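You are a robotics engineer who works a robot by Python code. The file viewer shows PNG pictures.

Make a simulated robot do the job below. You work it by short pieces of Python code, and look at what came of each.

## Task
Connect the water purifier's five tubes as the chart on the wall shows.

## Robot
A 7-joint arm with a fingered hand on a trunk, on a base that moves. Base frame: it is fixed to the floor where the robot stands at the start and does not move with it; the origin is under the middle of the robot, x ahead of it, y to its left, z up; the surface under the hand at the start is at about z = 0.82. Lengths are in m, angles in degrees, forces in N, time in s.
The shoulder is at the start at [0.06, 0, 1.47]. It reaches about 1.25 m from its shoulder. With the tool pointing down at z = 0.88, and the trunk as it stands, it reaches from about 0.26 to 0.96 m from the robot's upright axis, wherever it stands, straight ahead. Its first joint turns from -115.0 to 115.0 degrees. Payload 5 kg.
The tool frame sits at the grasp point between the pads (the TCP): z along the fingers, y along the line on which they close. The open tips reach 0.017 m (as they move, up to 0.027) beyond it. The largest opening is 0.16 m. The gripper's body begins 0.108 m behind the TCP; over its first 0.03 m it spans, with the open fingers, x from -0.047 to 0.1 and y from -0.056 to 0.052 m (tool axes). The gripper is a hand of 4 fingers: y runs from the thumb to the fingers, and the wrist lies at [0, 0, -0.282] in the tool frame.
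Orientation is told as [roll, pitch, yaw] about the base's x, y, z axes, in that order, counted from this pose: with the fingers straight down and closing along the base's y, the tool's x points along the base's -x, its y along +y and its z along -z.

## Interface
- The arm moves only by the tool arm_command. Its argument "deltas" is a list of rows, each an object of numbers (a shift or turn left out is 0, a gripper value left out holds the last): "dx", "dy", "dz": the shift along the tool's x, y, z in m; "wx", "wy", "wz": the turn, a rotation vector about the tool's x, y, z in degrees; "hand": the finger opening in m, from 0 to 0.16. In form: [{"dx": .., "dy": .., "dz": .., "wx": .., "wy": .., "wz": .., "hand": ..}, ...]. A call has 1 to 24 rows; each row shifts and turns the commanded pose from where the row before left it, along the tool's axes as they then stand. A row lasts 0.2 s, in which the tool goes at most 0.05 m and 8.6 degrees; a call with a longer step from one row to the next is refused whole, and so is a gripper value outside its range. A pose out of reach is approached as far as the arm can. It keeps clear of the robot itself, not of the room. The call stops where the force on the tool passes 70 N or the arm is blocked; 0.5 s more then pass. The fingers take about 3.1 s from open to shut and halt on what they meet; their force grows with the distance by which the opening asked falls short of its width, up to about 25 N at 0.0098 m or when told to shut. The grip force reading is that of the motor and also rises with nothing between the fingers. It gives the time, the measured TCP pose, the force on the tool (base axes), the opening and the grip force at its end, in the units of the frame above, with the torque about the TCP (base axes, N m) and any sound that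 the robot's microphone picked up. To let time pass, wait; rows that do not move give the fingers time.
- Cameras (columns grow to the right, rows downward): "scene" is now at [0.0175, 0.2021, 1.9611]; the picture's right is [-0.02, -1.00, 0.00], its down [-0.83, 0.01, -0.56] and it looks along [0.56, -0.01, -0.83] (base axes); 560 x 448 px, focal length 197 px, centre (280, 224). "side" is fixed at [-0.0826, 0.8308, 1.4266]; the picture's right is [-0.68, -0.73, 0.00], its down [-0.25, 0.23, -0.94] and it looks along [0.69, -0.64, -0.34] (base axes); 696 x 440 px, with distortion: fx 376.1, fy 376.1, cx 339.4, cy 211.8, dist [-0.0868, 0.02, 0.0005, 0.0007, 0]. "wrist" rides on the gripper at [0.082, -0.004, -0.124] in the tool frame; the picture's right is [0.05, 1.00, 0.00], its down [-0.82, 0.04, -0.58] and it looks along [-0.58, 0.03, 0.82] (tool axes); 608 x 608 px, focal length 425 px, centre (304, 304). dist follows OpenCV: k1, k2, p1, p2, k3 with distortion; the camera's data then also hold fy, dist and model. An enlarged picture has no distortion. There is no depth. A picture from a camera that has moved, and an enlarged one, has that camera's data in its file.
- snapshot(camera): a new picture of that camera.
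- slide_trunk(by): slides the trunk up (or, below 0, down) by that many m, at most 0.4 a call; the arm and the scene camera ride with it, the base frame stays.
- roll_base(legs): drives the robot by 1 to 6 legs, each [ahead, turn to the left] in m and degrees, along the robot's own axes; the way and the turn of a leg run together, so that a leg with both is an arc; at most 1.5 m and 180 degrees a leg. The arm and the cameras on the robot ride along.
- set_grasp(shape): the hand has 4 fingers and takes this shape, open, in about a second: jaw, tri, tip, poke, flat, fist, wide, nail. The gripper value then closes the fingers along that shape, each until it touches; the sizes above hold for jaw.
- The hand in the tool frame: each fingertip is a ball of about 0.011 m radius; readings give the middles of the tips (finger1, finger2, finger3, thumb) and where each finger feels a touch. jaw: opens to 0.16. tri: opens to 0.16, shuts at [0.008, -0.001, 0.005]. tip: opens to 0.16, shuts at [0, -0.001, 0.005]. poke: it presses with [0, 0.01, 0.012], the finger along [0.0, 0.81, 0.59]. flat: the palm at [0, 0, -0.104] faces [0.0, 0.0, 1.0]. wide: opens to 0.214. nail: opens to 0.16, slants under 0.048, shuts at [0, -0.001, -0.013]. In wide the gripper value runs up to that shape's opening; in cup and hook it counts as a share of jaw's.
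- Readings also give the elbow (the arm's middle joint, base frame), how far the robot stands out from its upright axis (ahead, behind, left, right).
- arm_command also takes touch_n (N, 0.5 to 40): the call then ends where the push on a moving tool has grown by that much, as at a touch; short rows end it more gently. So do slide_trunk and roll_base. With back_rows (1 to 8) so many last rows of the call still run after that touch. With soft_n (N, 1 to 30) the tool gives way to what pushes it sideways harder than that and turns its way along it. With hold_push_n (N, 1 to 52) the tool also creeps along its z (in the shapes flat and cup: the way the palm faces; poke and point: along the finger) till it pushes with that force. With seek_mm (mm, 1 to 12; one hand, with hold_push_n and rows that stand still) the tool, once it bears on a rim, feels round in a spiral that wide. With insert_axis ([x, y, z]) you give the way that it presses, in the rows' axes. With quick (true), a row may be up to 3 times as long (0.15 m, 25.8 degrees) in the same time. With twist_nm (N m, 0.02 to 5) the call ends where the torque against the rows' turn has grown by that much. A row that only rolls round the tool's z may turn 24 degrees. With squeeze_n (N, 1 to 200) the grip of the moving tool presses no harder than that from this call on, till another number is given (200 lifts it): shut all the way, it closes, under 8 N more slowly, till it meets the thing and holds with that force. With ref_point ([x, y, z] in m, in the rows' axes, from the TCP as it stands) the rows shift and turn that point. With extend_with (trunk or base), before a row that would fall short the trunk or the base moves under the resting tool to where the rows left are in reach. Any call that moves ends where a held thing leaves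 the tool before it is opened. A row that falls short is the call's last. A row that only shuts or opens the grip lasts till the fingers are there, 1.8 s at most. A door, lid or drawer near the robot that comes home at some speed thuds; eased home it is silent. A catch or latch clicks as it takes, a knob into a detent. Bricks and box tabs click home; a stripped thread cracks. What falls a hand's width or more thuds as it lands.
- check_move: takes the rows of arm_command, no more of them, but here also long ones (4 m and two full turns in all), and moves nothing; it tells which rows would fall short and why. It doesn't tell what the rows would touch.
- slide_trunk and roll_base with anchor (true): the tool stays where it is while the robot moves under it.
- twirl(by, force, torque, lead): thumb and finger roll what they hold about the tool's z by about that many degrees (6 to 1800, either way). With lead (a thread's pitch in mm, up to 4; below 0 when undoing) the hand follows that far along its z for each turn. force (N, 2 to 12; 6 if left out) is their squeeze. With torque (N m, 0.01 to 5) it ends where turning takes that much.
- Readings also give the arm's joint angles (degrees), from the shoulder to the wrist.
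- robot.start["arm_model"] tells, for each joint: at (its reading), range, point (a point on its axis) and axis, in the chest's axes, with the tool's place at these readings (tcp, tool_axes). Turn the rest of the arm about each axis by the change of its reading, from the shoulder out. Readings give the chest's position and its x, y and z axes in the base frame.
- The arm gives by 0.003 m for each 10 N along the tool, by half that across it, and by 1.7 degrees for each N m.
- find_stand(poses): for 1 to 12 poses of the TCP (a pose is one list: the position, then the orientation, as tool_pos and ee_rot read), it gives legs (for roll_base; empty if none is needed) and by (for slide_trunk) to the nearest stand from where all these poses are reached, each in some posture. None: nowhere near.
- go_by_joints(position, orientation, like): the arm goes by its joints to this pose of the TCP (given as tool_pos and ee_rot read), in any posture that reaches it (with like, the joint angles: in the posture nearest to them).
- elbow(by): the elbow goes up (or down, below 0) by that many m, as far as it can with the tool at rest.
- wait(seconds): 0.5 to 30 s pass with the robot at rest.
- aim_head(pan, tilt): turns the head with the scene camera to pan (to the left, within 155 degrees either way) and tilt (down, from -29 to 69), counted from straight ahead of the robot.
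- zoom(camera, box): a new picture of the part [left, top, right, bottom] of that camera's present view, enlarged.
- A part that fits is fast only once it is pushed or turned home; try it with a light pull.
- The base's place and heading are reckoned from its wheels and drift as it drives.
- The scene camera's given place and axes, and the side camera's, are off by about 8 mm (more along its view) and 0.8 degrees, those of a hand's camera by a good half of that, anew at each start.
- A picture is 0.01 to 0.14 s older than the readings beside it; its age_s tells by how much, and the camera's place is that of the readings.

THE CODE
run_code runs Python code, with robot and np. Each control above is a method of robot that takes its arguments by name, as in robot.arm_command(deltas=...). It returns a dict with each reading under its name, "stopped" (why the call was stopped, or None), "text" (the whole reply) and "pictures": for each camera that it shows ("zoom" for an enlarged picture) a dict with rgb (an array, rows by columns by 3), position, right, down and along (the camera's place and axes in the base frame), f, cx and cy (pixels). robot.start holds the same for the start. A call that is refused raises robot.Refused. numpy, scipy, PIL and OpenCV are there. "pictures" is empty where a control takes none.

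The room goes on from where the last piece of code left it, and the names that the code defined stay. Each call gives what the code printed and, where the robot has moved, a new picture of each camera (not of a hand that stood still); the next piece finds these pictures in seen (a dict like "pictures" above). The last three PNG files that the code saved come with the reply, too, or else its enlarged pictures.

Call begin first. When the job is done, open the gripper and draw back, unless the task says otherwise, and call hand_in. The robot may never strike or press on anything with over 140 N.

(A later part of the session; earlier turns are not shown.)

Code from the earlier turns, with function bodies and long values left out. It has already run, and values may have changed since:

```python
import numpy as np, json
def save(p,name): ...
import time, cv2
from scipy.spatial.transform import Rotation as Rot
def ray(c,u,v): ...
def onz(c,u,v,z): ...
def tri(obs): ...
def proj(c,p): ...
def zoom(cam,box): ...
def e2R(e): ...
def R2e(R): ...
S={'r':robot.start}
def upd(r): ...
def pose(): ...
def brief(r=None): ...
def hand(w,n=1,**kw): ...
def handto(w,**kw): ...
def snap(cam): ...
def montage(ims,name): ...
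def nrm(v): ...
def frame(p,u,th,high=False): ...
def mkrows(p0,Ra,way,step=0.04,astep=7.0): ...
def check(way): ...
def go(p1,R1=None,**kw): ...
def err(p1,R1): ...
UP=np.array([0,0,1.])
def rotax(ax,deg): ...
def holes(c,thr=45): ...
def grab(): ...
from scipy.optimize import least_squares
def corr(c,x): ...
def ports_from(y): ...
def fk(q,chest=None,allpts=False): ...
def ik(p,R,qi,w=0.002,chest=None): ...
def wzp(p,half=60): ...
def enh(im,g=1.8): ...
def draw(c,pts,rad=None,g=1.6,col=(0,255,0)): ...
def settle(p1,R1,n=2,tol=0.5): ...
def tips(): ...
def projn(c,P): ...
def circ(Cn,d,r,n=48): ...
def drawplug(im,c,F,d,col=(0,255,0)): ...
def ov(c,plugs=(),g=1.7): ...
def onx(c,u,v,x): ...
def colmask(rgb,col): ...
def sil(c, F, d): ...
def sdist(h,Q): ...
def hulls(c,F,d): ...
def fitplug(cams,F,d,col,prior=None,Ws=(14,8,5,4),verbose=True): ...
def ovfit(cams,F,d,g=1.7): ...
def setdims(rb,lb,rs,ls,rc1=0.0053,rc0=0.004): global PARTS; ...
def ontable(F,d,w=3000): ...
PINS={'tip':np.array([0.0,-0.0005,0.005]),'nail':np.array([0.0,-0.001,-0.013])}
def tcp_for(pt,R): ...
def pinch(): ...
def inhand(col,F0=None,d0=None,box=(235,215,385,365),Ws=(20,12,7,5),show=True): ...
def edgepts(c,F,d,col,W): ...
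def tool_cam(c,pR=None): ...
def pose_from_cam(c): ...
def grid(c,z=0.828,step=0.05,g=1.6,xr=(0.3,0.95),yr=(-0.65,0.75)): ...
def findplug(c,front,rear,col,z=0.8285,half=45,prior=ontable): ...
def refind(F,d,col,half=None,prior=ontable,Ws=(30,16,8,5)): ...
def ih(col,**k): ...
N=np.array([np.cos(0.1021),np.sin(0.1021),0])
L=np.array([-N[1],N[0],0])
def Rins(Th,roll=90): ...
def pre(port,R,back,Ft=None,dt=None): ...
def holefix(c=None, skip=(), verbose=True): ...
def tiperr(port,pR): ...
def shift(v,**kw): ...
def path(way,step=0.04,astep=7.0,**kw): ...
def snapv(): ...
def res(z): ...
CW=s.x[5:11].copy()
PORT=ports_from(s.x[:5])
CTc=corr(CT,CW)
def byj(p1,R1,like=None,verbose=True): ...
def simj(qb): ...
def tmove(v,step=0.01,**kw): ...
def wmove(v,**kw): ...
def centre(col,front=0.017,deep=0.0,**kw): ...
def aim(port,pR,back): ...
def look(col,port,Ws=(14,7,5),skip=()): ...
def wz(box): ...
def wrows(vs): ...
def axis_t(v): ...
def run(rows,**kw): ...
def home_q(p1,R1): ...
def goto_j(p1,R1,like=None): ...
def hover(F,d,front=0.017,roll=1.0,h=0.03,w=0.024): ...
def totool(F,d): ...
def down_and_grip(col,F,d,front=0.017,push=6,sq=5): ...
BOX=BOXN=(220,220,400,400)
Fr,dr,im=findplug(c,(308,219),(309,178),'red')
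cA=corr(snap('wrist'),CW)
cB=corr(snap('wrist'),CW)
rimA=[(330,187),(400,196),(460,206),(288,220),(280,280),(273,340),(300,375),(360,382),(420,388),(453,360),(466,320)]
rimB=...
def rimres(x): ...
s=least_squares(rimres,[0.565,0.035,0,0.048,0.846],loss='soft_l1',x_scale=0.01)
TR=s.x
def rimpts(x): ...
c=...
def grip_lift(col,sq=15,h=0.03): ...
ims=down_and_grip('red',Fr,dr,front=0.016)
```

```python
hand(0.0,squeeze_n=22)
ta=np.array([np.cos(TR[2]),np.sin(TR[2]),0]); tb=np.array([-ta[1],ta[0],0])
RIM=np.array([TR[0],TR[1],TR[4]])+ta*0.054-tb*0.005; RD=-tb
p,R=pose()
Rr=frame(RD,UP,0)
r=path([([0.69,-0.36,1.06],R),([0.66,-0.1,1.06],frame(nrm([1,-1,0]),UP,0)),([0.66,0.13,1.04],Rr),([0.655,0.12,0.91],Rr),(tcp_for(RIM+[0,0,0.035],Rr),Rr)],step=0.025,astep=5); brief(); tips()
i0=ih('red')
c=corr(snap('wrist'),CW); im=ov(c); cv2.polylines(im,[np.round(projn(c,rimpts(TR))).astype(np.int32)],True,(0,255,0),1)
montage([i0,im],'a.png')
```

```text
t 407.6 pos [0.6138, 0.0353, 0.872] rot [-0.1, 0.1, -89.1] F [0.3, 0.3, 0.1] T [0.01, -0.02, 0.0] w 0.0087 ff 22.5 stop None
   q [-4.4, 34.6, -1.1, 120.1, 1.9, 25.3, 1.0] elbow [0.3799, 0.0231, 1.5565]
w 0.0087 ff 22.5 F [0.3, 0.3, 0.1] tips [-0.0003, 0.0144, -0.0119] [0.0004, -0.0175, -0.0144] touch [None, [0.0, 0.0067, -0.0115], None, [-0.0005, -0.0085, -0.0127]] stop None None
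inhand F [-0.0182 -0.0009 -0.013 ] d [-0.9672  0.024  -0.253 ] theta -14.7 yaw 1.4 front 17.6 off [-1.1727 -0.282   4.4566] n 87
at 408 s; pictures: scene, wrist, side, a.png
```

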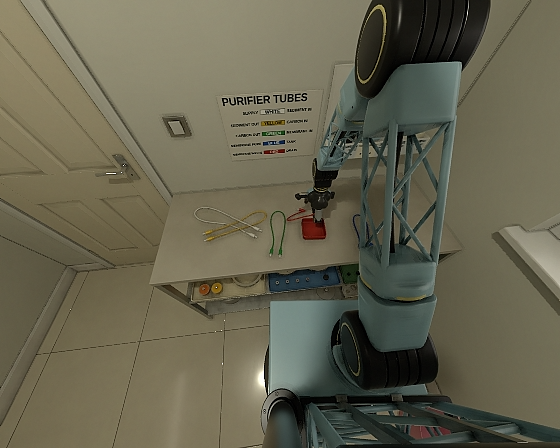

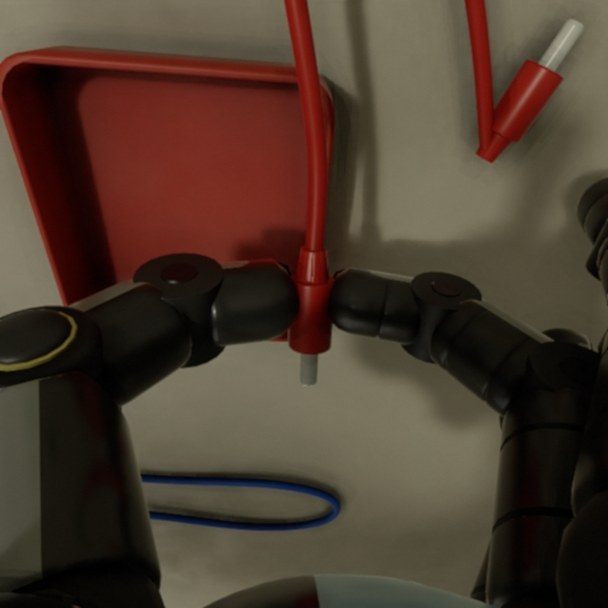

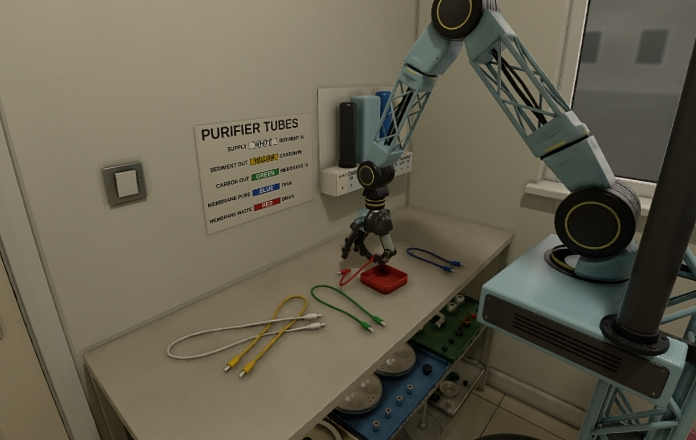

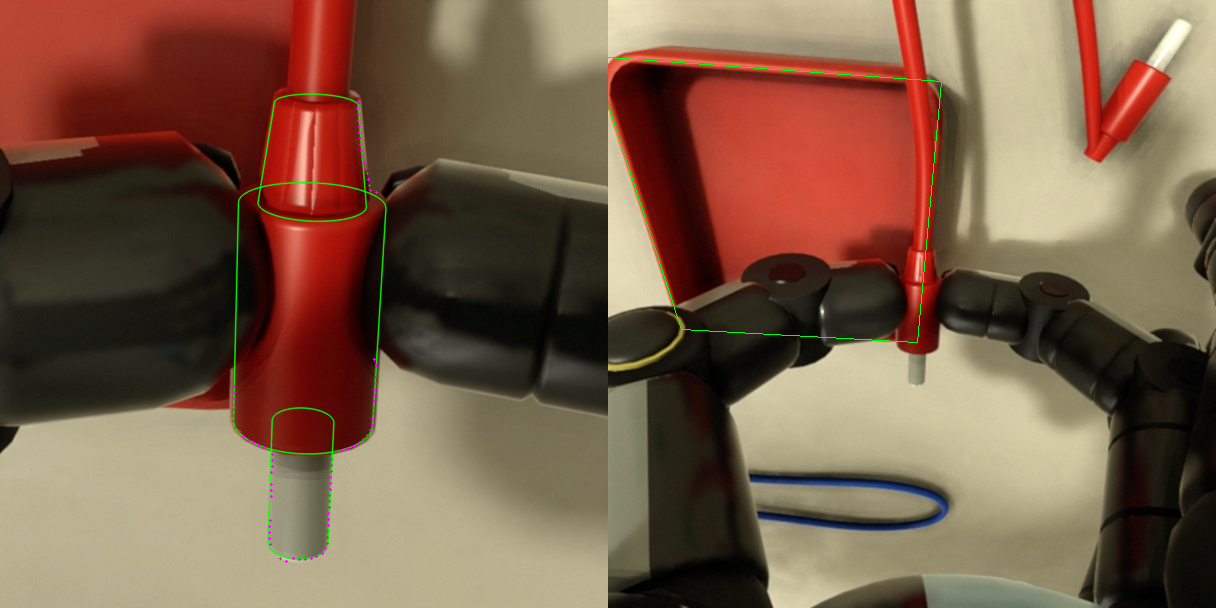

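```python
def touchoff(n=1):
    o=[]
    for i in range(n):
        r=upd(robot.wait(seconds=0.5)) if i or n>1 else S['r']
        t=r.get('touch'); f=np.array(r['fingertips'])
        if t and t[1] is not None and t[3] is not None: o.append((np.array(t[1])+np.array(t[3]))/2)
    if not o: print('no touch'); return None
    m=np.mean(o,0); print('touch mid',m*1000,'-> offset',(m-PINS[S['r']['shape']])[[0,2]]*1000*1.75); return m
hand(0.0,squeeze_n=8)
p,R=pose(); ax=p+R@(S['Ft']-0.017*S['dt']); print((ax-RIM)@ta)
r=wmove(-ta*((ax-RIM)@ta)+[0,0,-0.018],step=0.005)
r=wmove([0,0,-0.012],step=0.002,touch_n=2); tips(); print(pinch()-RIM)
r=hand(0.0,squeeze_n=3); tips()
pc=pinch(); Rt=rotax(RD,3)@frame(RD,UP,24)
r=path([(tcp_for([pc[0],pc[1],RIM[2]+0.010],frame(RD,UP,8)),frame(RD,UP,8)),(tcp_for([pc[0],pc[1],RIM[2]+0.0085],Rt),Rt)],step=0.003,astep=3); tips(); print(pinch()-RIM)
touchoff(3)
S['Ft']=PINS['nail']+0.017*nrm([-np.cos(0.42),0,np.sin(0.42)]); S['dt']=nrm([-np.cos(0.42),0,np.sin(0.42)])
i0=ih('red'); montage([i0,enh(zoom('side',[340,230,420,300])['rgb'])],'a.png')
```

```text
-0.0016442077012242108
STOPPED stopped in row 5: the force on the tool changed by as much as was asked; the commanded pos
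w 0.0085 ff 8.3 F [0.8, -0.8, 1.3] tips [-0.0003, 0.0144, -0.0119] [0.0001, -0.0182, -0.0144] touch [None, [-0.0002, 0.006, -0.0109], None, [-0.0005, -0.0082, -0.0119]] stop stopped in row 5: the force on the tool changed by as much as was asked; the commanded pose now lies on the row's line, as far along as the tool got None
[ 0.0012 -0.0003  0.0133]
w 0.0085 ff 4.1 F [0.3, -0.8, 1.8] tips [-0.0003, 0.0144, -0.0119] [0.0004, -0.019, -0.0134] touch [None, [0.0009, 0.0059, -0.0104], None, [0.0004, -0.0084, -0.0116]] stop None None
w 0.0081 ff 3.2 F [-0.1, -0.5, 0.5] tips [-0.0002, 0.0126, -0.0119] [0.0004, -0.0176, -0.0142] touch [None, [-0.0001, 0.0053, -0.0125], None, [0.0003, -0.0091, -0.0127]] stop None None
[-0.0004 -0.0007  0.0085]
touch mid [ -0.15    -1.9167 -12.5333] -> offset [-0.2625  0.8167]
inhand F [-0.013  -0.0023 -0.0137] d [-0.8484 -0.0139  0.5292] theta 32.0 yaw -0.8 front 10.7 off [-3.9208 -1.2003 -6.3175] n 31
at 416 s; pictures: scene, wrist, side, a.png
```

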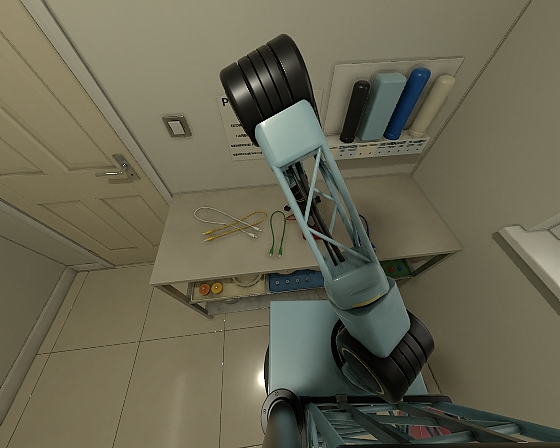

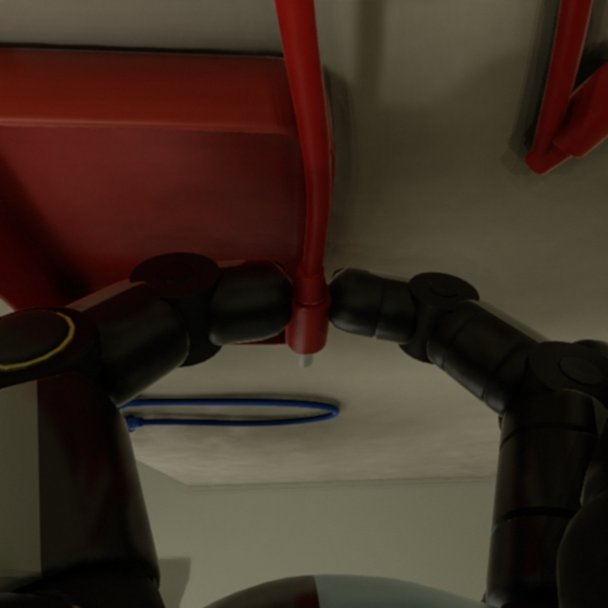

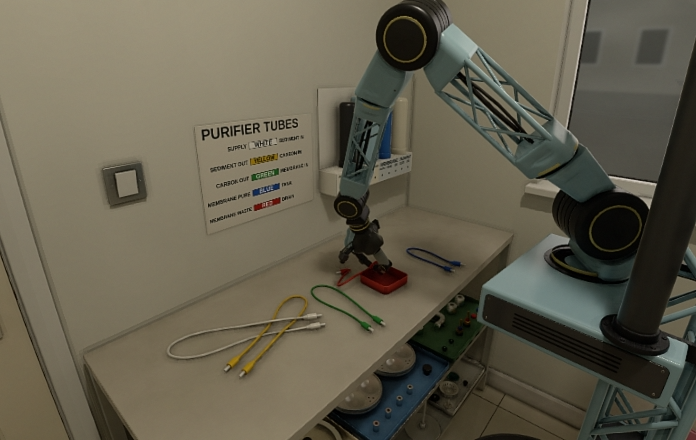

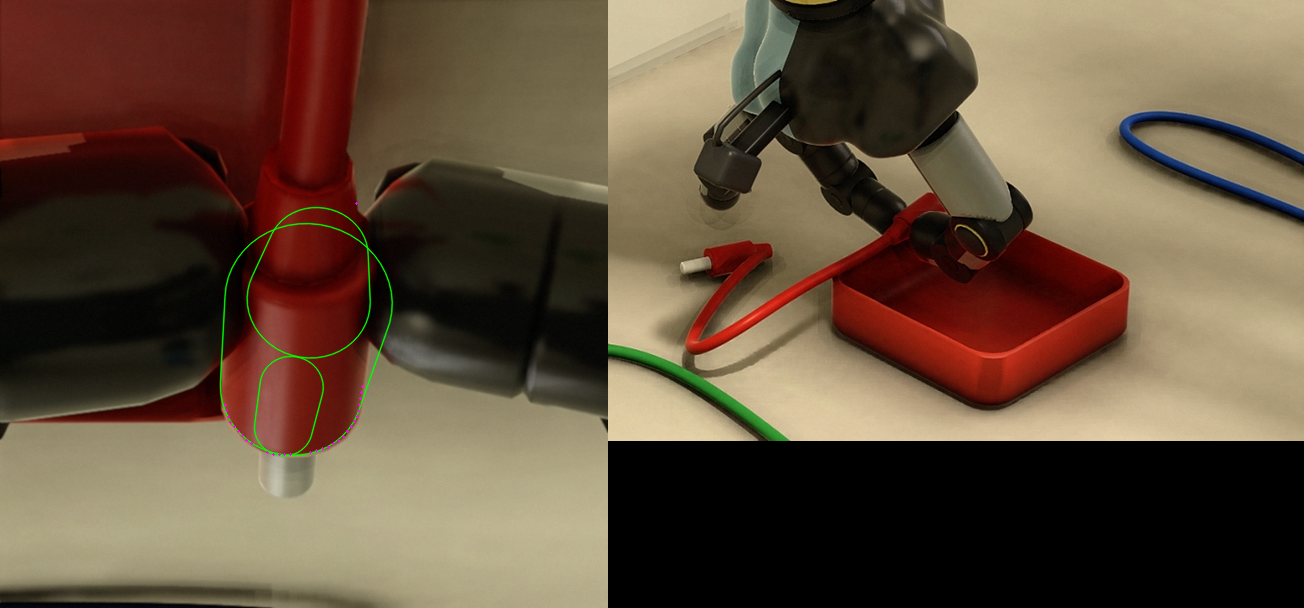

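```python
r=hand(0.0145); tips()
r=wmove(RD*0.007,step=0.002); print(pinch()-RIM)
r=hand(0.0,squeeze_n=3); tips(); touchoff(3)
montage([enh(wz(BOX)['rgb']),enh(zoom('side',[340,230,420,300])['rgb'])],'a.png')
```

```text
w 0.0138 ff 0.1 F [-0.4, -1.4, 0.7] tips [0.0003, 0.0172, -0.0109] [0.0001, -0.021, -0.0139] touch None stop None None
[ 0.0003 -0.007   0.008 ]
w 0.0108 ff 3.1 F [-0.6, 1.0, 0.1] tips [0.0, 0.0163, -0.0125] [-0.0003, -0.0189, -0.0141] touch [None, [-0.0014, 0.0073, -0.0147], None, [0.0009, -0.0078, -0.0158]] stop None None
touch mid [ -0.2667  -0.6667 -15.1833] -> offset [-0.4667 -3.8208]
at 421 s; pictures: scene, wrist, side, a.png
```

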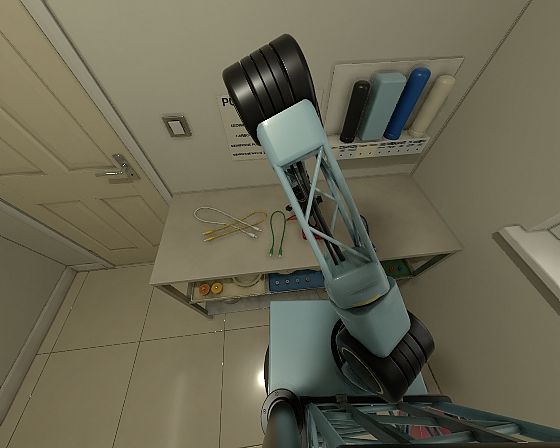

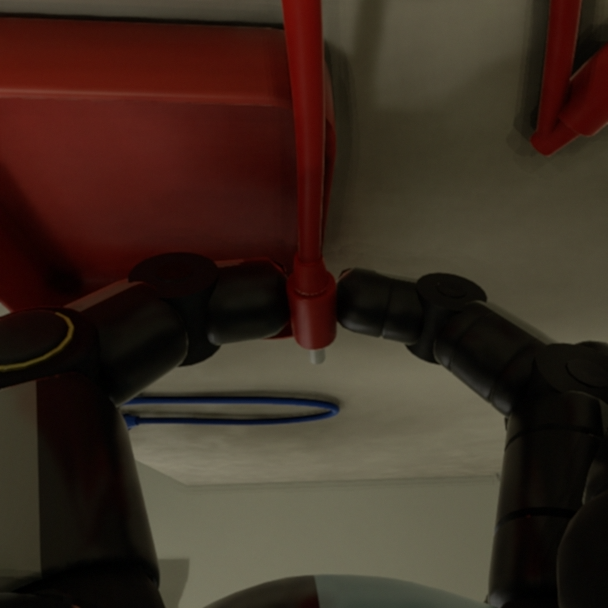

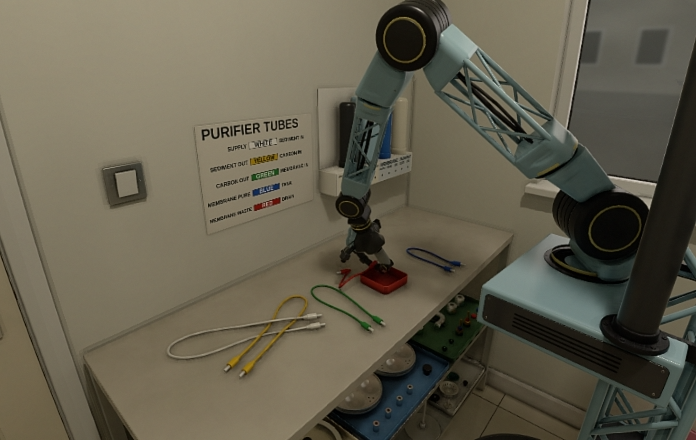

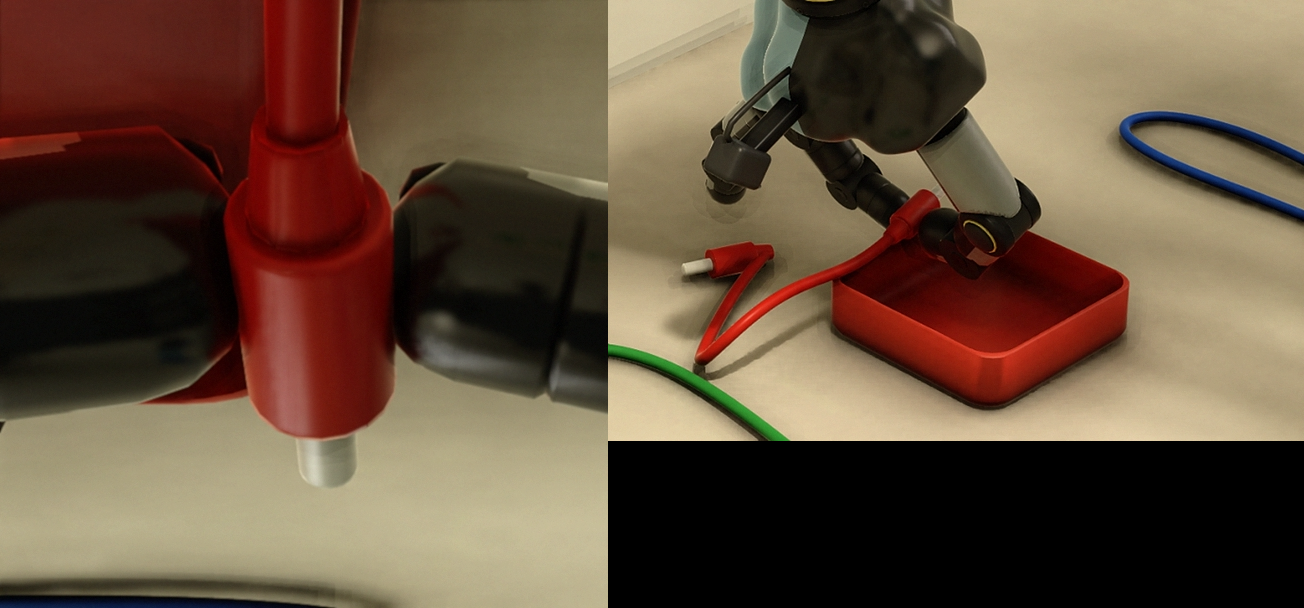

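```python
def guess(th,front=0.017,off=0.0,high=False):
    t=np.radians(th); dd=np.array([-np.cos(t),0,np.sin(t)]); nn=np.array([np.sin(t),0,np.cos(t)])
    S['dt']=dd; S['Ft']=PINS[S['r']['shape']]+front*dd+off*nn
guess(14,0.017,-0.0038); S['Ft']=S['Ft']+[0,0.001,0]
i0=ih('red',Ws=(30,16,8,5))
r=hand(0.017); tips()
i1=ih('red',Ws=(16,8,5))
montage([i0,i1],'a.png')
```

```text
inhand F [-0.0121  0.0006 -0.0135] d [-0.9712  0.1188  0.2064] theta 12.0 yaw 6.8 front 11.9 off [-0.6035  0.1434 -2.9228] n 64
w 0.0158 ff 0.0 F [1.0, -0.1, -0.1] tips [-0.0006, 0.0198, -0.0104] [-0.0002, -0.0208, -0.0135] touch None stop None None
inhand F [-0.0116  0.0015 -0.0134] d [-0.9659  0.1454  0.2143] theta 12.5 yaw 8.4 front 11.5 off [-0.5166  0.7814 -2.859 ] n 97
at 423 s; pictures: scene, wrist, side, a.png
```

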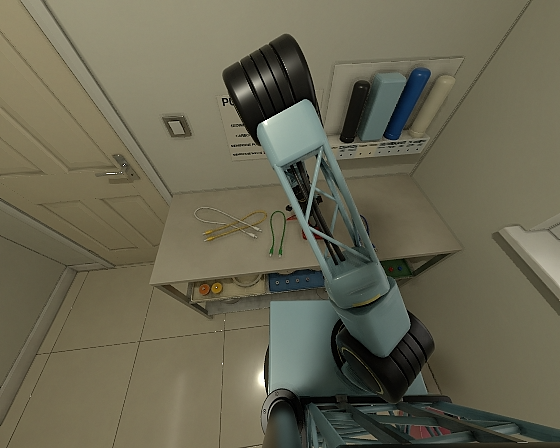

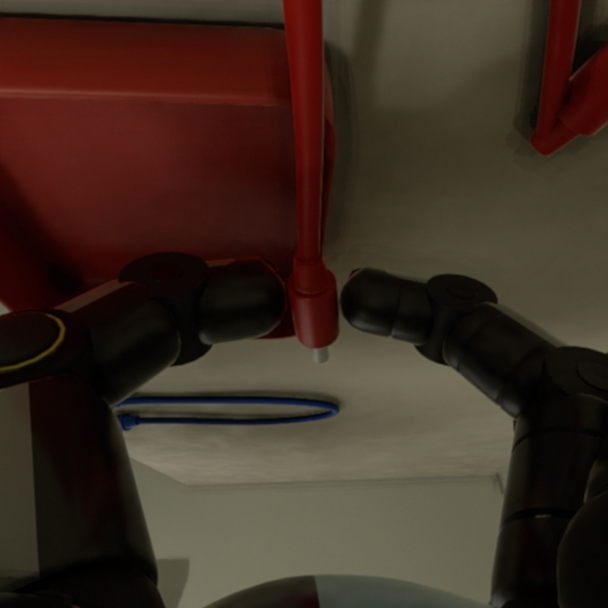

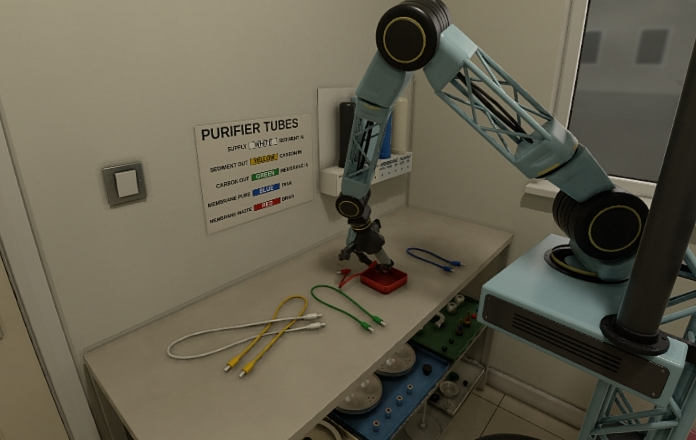

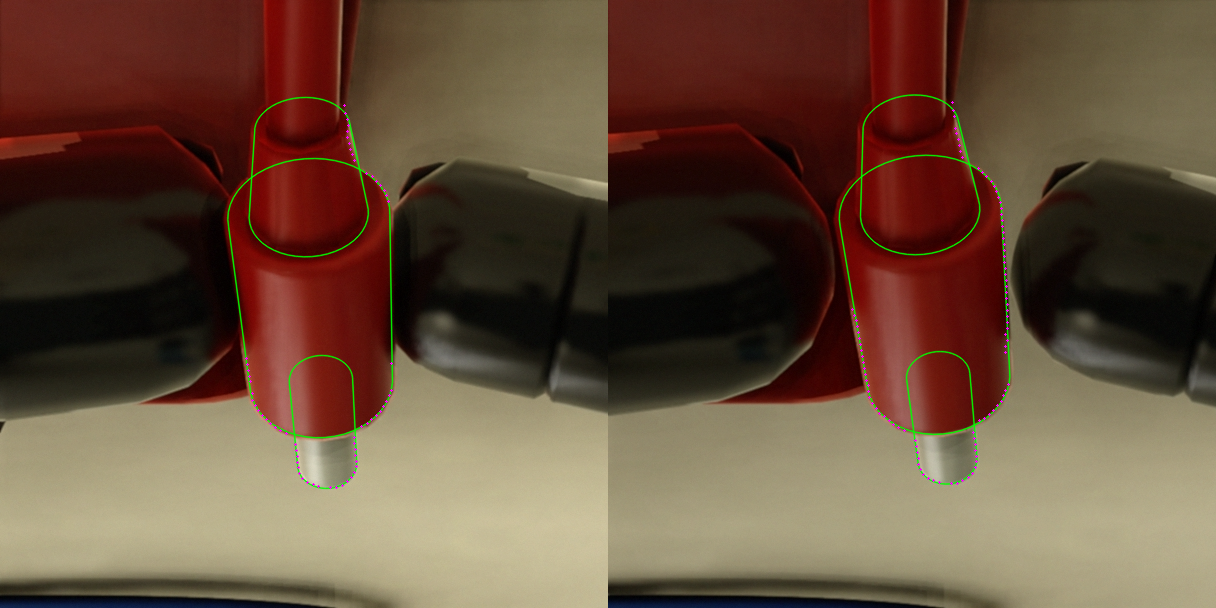

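```python
def trel(v,Rrel,step=0.004,astep=3,**kw):
    rows=mkrows(np.zeros(3),np.eye(3),[(v,Rrel)],step,astep); return run(rows,**kw)
def align(th,front=0.016,off=0.0,yoff=-0.001,**kw):
    pn=PINS[S['r']['shape']]+np.array([0,yoff,0]); dt=S['dt']
    u=np.cross(dt,[0,1.,0]); Rn=frame(dt,u,th)
    pt=S['Ft']-front*dt+off*nrm(u)
    v=pt-Rn@pn; print('align',v*1000,np.degrees(Rot.from_matrix(Rn).as_rotvec()))
    r=trel(v,Rn,**kw); S['Ft']=Rn.T@(S['Ft']-v); S['dt']=Rn.T@dt; return r
print(frame([-1,0,0],np.cross([-1,0,0],[0,1.,0]),0))
r=hand(0.021)
align(22,off=0.0003); tips()
i0=ih('red',Ws=(16,8,5))
r=hand(0.0,squeeze_n=4); tips(); touchoff(3)
i1=ih('red',Ws=(16,8,5))
montage([i0,i1],'a.png')
```

```text
[[ 1.  0. -0.]
 [-0.  1.  0.]
 [ 0.  0.  1.]]
align [ 1.9399  1.8163 -4.3648] [-2.4835 -9.4739 -7.9959]
w 0.019 ff 0.0 F [-0.4, 0.2, 1.0] tips [0.0007, 0.0213, -0.0111] [0.0011, -0.0233, -0.0144] touch None stop None None
inhand F [-0.0143 -0.0022 -0.0064] d [-0.9287  0.0056  0.3708] theta 21.8 yaw 0.3 front 15.7 off [ 0.2934 -1.3215  0.7549] n 88
w 0.011 ff 3.9 F [-0.1, 0.9, -0.4] tips [0.0001, 0.0156, -0.0119] [0.0, -0.0188, -0.0145] touch [None, [-0.0015, 0.0059, -0.0129], None, [0.0008, -0.0095, -0.0144]] stop None None
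touch mid [ -0.2833  -0.8667 -12.7333] -> offset [-0.4958  0.4667]
inhand F [-0.0142 -0.0011 -0.007 ] d [-0.9246  0.0398  0.3789] theta 22.3 yaw 2.3 front 15.4 off [ 0.0351 -0.724   0.1615] n 51
at 428 s; pictures: scene, wrist, side, a.png
```

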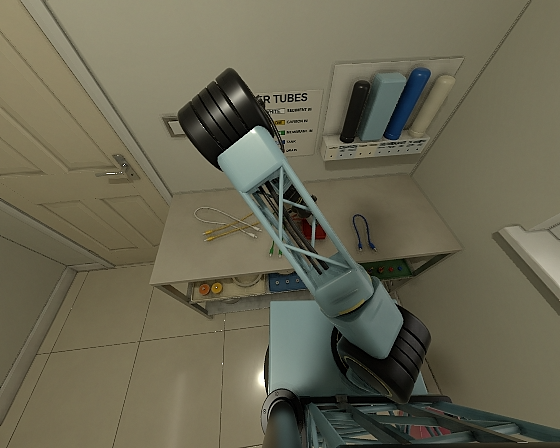

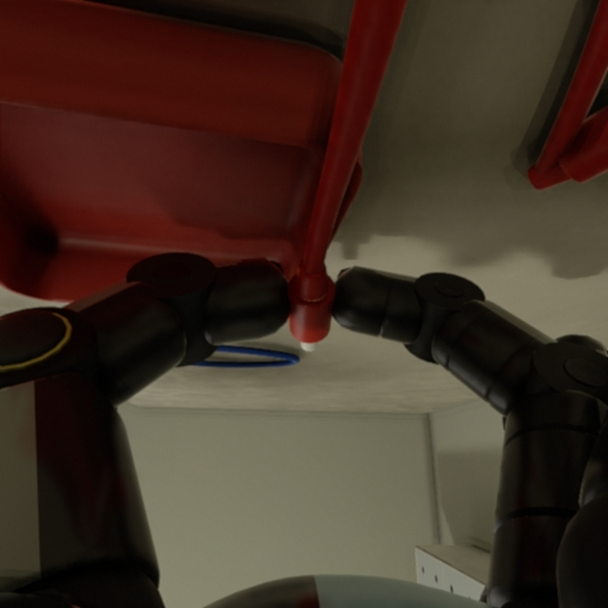

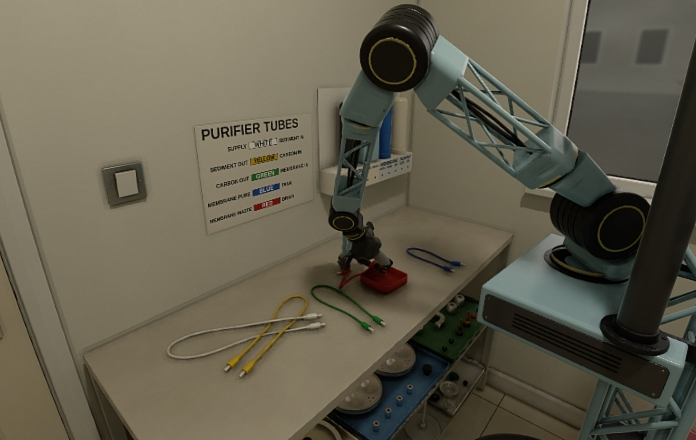

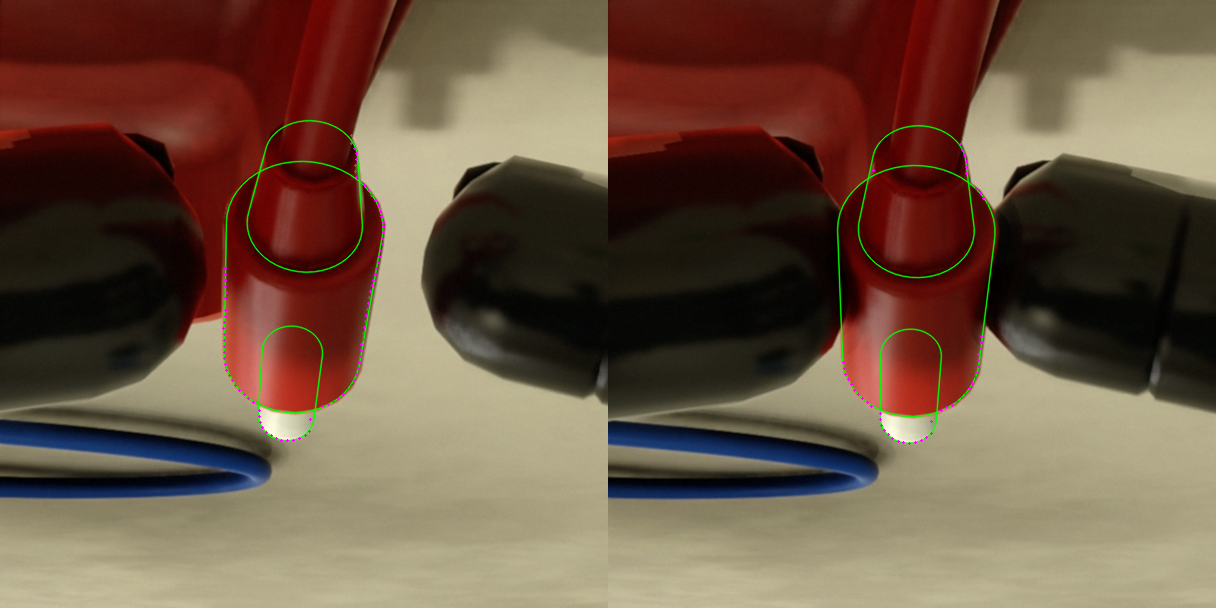

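```python
hand(0.0,squeeze_n=8); r=wmove([0,0,0.025],step=0.008); hand(0.0,squeeze_n=20)
p,R=pose(); brief()
Rs=rotax(UP,20)@frame(N,UP,5)
r=path([(p+[0.03,0,0.10],frame(RD,UP,15)),([0.67,-0.05,1.08],frame(nrm([1,-1,0]),UP,5)),([0.74,-0.28,1.08],Rs)],step=0.025,astep=5); brief(); tips(); touchoff(3)
i0=ih('red'); montage([i0,enh(zoom('side',[340,120,480,280])['rgb'])],'a.png')
```

```text
t 430.3 pos [0.6176, 0.0263, 0.8737] rot [1.8, -33.9, -82.4] F [-0.4, -0.2, -0.1] T [-0.02, -0.02, -0.01] w 0.0094 ff 19.8 stop None
   q [-48.6, 46.7, -36.4, 119.2, -17.2, 27.6, 28.1] elbow [0.3364, 0.2756, 1.4815]
t 437.5 pos [0.7417, -0.2802, 1.0782] rot [0.2, -4.9, 25.7] F [0.0, 0.2, 0.1] T [0.03, -0.04, -0.02] w 0.0094 ff 20.3 stop None
   q [28.9, 32.9, 7.3, 88.5, -0.2, 55.9, -138.4] elbow [0.3301, -0.144, 1.5636]
w 0.0094 ff 20.3 F [0.0, 0.2, 0.1] tips [0.0003, 0.0135, -0.0118] [0.0, -0.0177, -0.0153] touch [None, [0.0002, 0.0067, -0.0136], None, [0.0005, -0.0087, -0.0152]] stop None None
touch mid [  0.1667  -0.3167 -14.3167] -> offset [ 0.2917 -2.3042]
inhand F [-0.014  -0.0012 -0.0111] d [-0.9476 -0.0026  0.3195] theta 18.6 yaw -0.1 front 13.9 off [-0.8443 -0.2092 -2.5056] n 28
at 441 s; pictures: scene, wrist, side, a.png
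```

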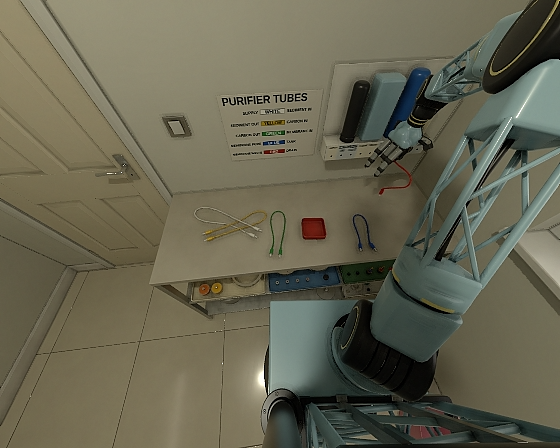

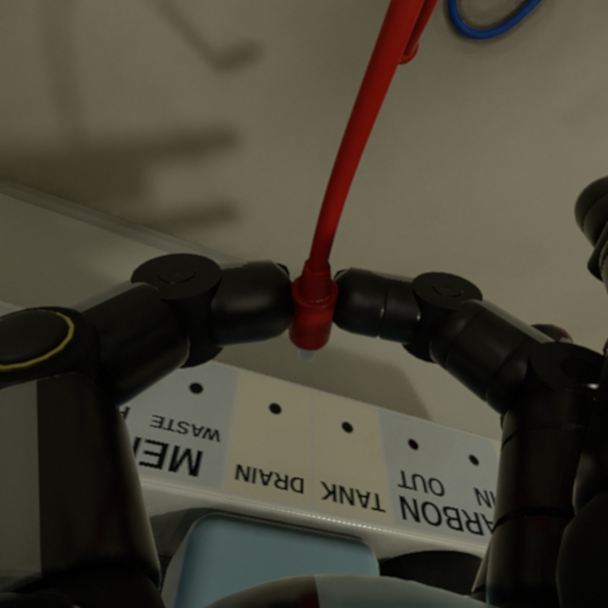

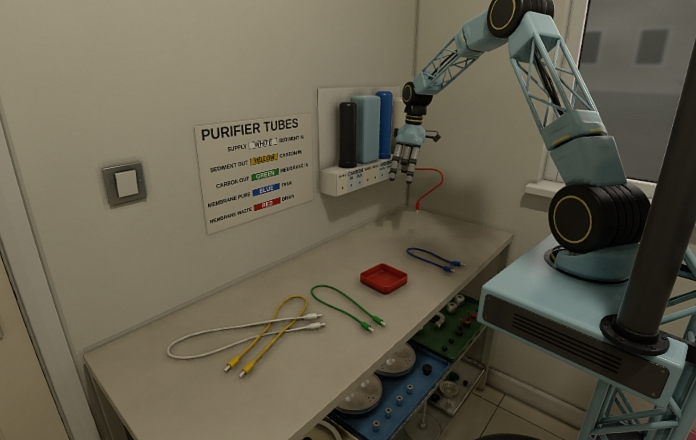

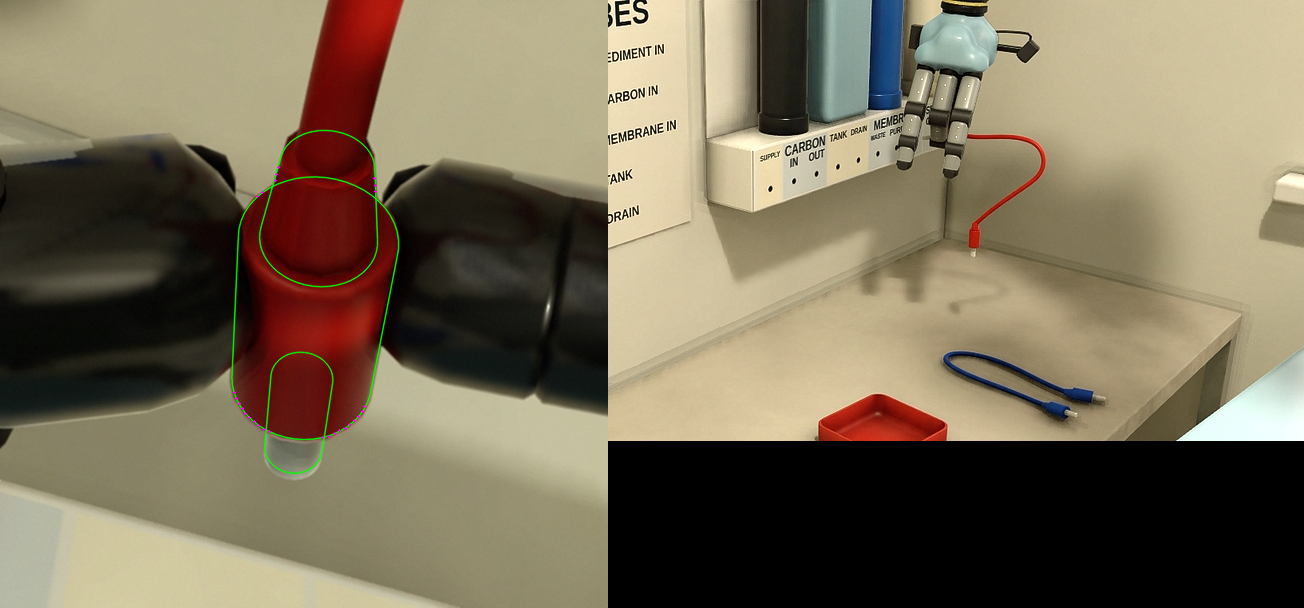

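```python
def fuse(wt=0.4):
    t=S['r'].get('touch')
    if not t or t[1] is None or t[3] is None: return
    pn=PINS[S['r']['shape']]; nn=np.cross([0,1.,0],S['dt']); nn=nrm(nn)*np.sign(nn[2]+1e-9)
    ot=1.75*((np.array(t[1])+np.array(t[3]))/2-pn)@nn; ovs=(S['Ft']-pn)@nn
    los=nrm(S['Ft']-CTc['position']); k=np.clip(wt*(ot-ovs),-0.0015,0.0015)/max(los@nn,0.4)
    S['Ft']=S['Ft']+k*los; S['off']=ovs+k*(los@nn); print('  off touch %.1f vision %.1f'%(ot*1000,ovs*1000))
def look(col,port,Ws=(14,6),skip=()):
    c=corr(snap('wrist'),CW); im=ih(col,Ws=Ws); fuse(); pR=holefix(c,skip=tuple(skip)+(port,)); e=tiperr(port,pR)
    ct=tool_cam(S['zlast']); p,R=pR
    P=projn(ct,(circ(PORT[port],N,0.0037)-p)@R); cv2.polylines(im,[np.round((P-.5)*16).astype(np.int32)],True,(0,255,255),1,cv2.LINE_AA,4)
    return im,pR,e
def rel(pa): return ((pose()[0]-pa)@np.array([N,L,UP]).T*1000).round(1)
Ri=Rins(19); t0=S['r']['clock']; ims=[]
r=path([(pre(5,Ri,0.05)+[0,0,0.005],Ri),(pre(5,Ri,0.012),Ri)],step=0.04,astep=8); brief(); tips()
im,pR,e=look('red',5,Ws=(20,10,5)); ims.append(im)
if abs(S['off'])<0.006:
    r=run(wrows([(-e-0.003*N)/2]*2)); tips()
    im,pR,e=look('red',5); ims.append(im)
    lat=e-N*(e@N); pa=pose()[0]
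    r=run(wrows([-lat]+[0.0025*N]*5),touch_n=5); tips(); print(rel(pa),r['clock']-t0)
    ims.append(enh(wz(BOX)['rgb']))
montage(ims,'a.png')
```

```text
t 444.1 pos [0.8269, -0.3054, 1.0439] rot [-90.1, 0.3, 25.0] F [-0.3, -0.5, -0.3] T [0.0, -0.02, 0.03] w 0.0094 ff 19.6 stop None
   q [-25.3, 60.6, -40.1, 103.7, -100.8, 51.3, -12.4] elbow [0.4791, 0.1679, 1.3818]
w 0.0094 ff 19.6 F [-0.3, -0.5, -0.3] tips [0.0003, 0.0135, -0.0118] [0.0, -0.0177, -0.0153] touch [None, [0.0001, 0.0067, -0.0139], None, [0.0005, -0.0071, -0.0146]] stop None None
inhand F [-0.016  -0.0016 -0.009 ] d [-0.967  -0.0336  0.2527] theta 14.6 yaw -1.9 front 16.5 off [-0.046  -0.0037 -0.1764] n 66
  off touch -2.0 vision -0.2
holes [9, 8, 7, 4] shift [ 0.3106  0.0322 -0.126 ] res 0.14139805210498935
tip rel port (N,L,U) mm [-12.1333   1.0457   0.4702] dir left 4.6 up 1.5
w 0.0094 ff 19.9 F [-0.5, -0.5, 0.0] tips [0.0003, 0.0135, -0.0118] [0.0, -0.0177, -0.0153] touch [None, [-0.0001, 0.0076, -0.0132], None, [0.0001, -0.0081, -0.0147]] stop None None
inhand F [-0.0163 -0.0017 -0.0094] d [-0.9662 -0.0413  0.2545] theta 14.8 yaw -2.4 front 16.7 off [-0.1705 -0.0289 -0.652 ] n 65
  off touch -1.6 vision -0.7
holes [8, 7, 4] shift [ 0.6066 -0.5672  0.6815] res 0.33399892191948766
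tip rel port (N,L,U) mm [-1.9434 -0.8527 -0.3793] dir left 4.5 up 2.0
!! stopped in row 6: the force on the tool changed by as much as was asked; the commanded pose now lies on the row's line, as far along as the tool got
w 0.009 ff 19.6 F [3.1, -0.7, 1.2] tips [0.0003, 0.0135, -0.0118] [0.0, -0.0177, -0.0153] touch [None, [0.0, 0.0068, -0.0136], None, [-0.0007, -0.0081, -0.0159]] stop stopped in row 6: the force on the tool changed by as much as was asked; the commanded pose now lies on the row's line, as far along as the tool got None
[11.1  1.7 -1.7] 10.199999999999989
at 451 s; pictures: scene, wrist, side, a.png
```

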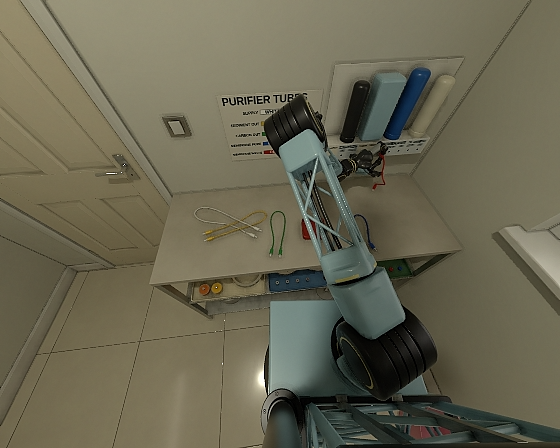

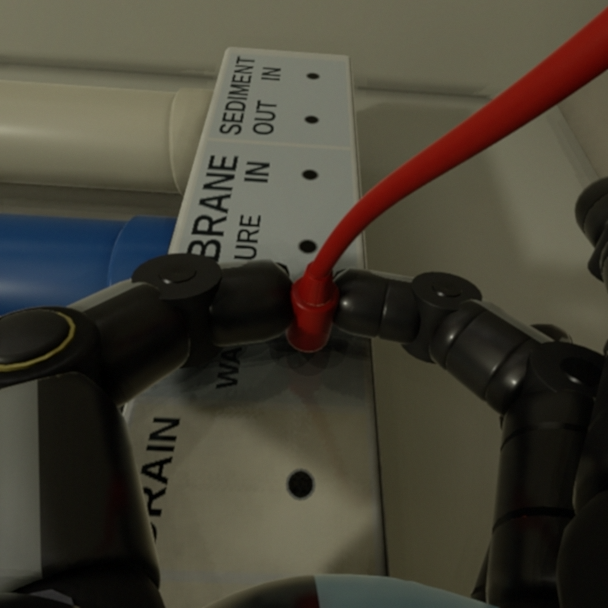

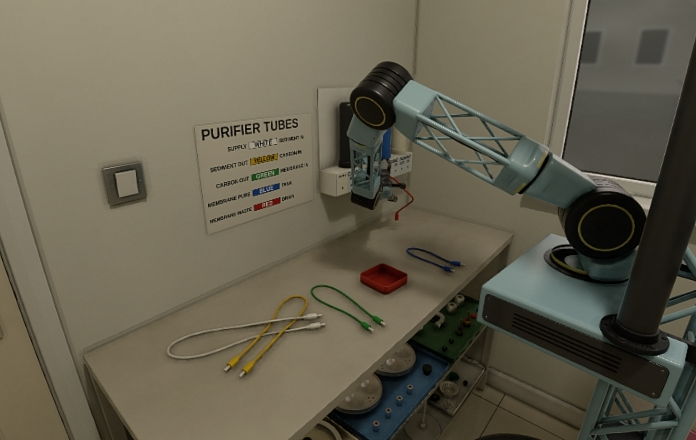

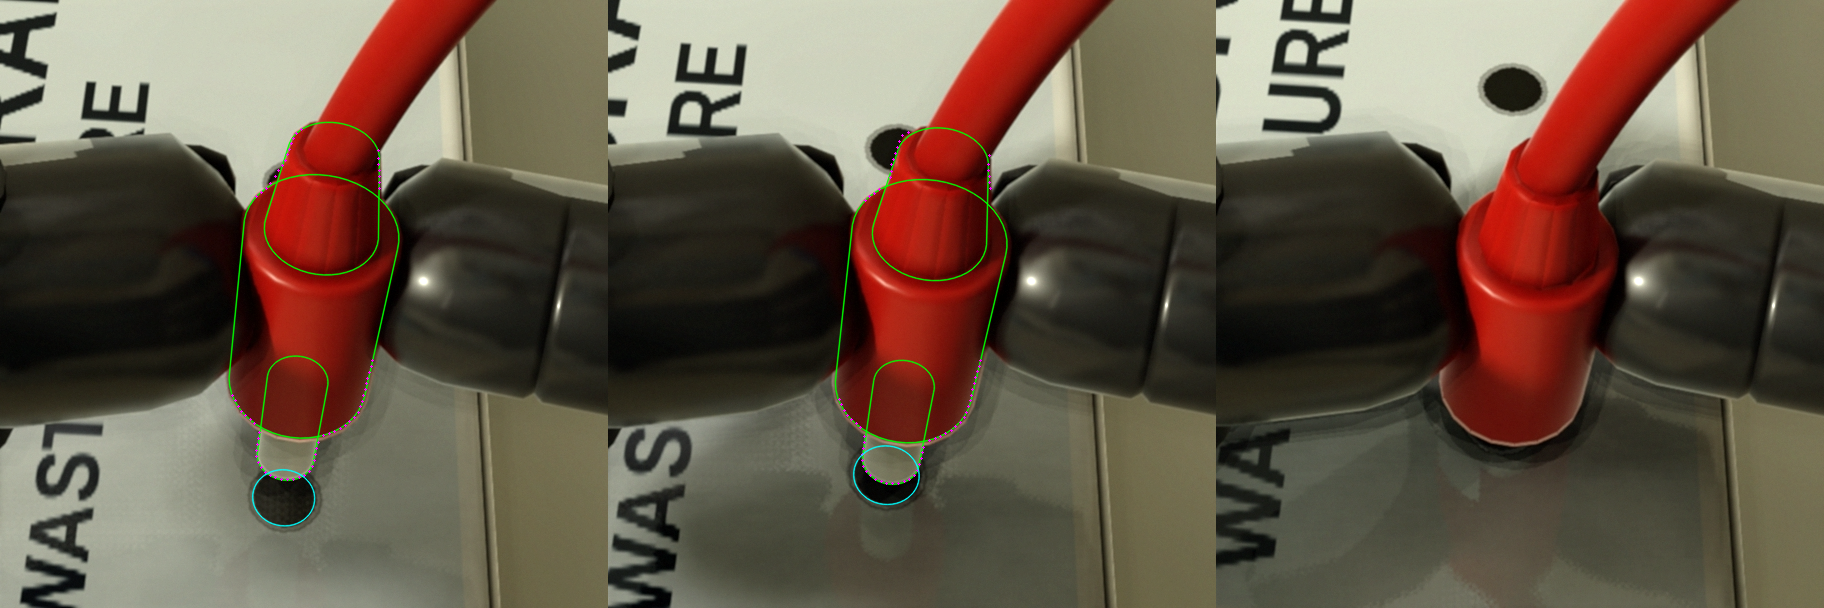

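```python
def push(dist,lim,step=0.001,**kw):
    pa=pose()[0]; n=int(round(abs(dist)/step))
    r=run(wrows([np.sign(dist)*step*N]*n),touch_n=lim,**kw); F=np.array(r['wrist_force'])
    print('moved',rel(pa),'F(N,L,U)',np.round([F@N,F@L,F[2]],1),'w',r['gripper_width'],'ff',r['finger_force']); return r
ims=[]
im,pR,e=look('red',5); ims.append(im)
r=push(0.008,12,squeeze_n=25); tips()
im,pR,e=look('red',5); ims.append(im)
montage(ims,'a.png')
```

```text
inhand F [-0.0164 -0.0018 -0.009 ] d [-0.9526 -0.0438  0.301 ] theta 17.5 yaw -2.5 front 16.8 off [-0.3397 -0.0587 -1.0836] n 47
  off touch -3.1 vision -1.1
holes [8, 7, 6, 4] shift [-0.6925 -0.7076  0.2505] res 0.22930806295192951
tip rel port (N,L,U) mm [ 7.8219 -0.2503  0.1049] dir left 1.8 up 2.2
moved [2.3 0.5 0.7] F(N,L,U) [-9.3 -0.3 -1.8] w 0.0086 ff 25.5
w 0.0086 ff 25.5 F [-9.2, -1.2, -1.8] tips [0.0003, 0.0135, -0.0118] [0.0005, -0.0178, -0.0147] touch [None, [0.001, 0.0074, -0.014], None, [-0.0008, -0.0081, -0.0163]] stop None None
inhand F [-0.0181 -0.001  -0.0077] d [-0.9767 -0.0388  0.2113] theta 12.2 yaw -2.2 front 18.8 off [0.2518 0.7383 1.2995] n 57
  off touch -3.6 vision 1.3
holes [8, 7, 6, 4] shift [-0.7426  0.38   -0.4336] res 0.4342435963088178
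tip rel port (N,L,U) mm [11.7879  0.4618  0.3413] dir left 7.1 up 1.8
at 454 s; pictures: scene, wrist, side, a.png
```

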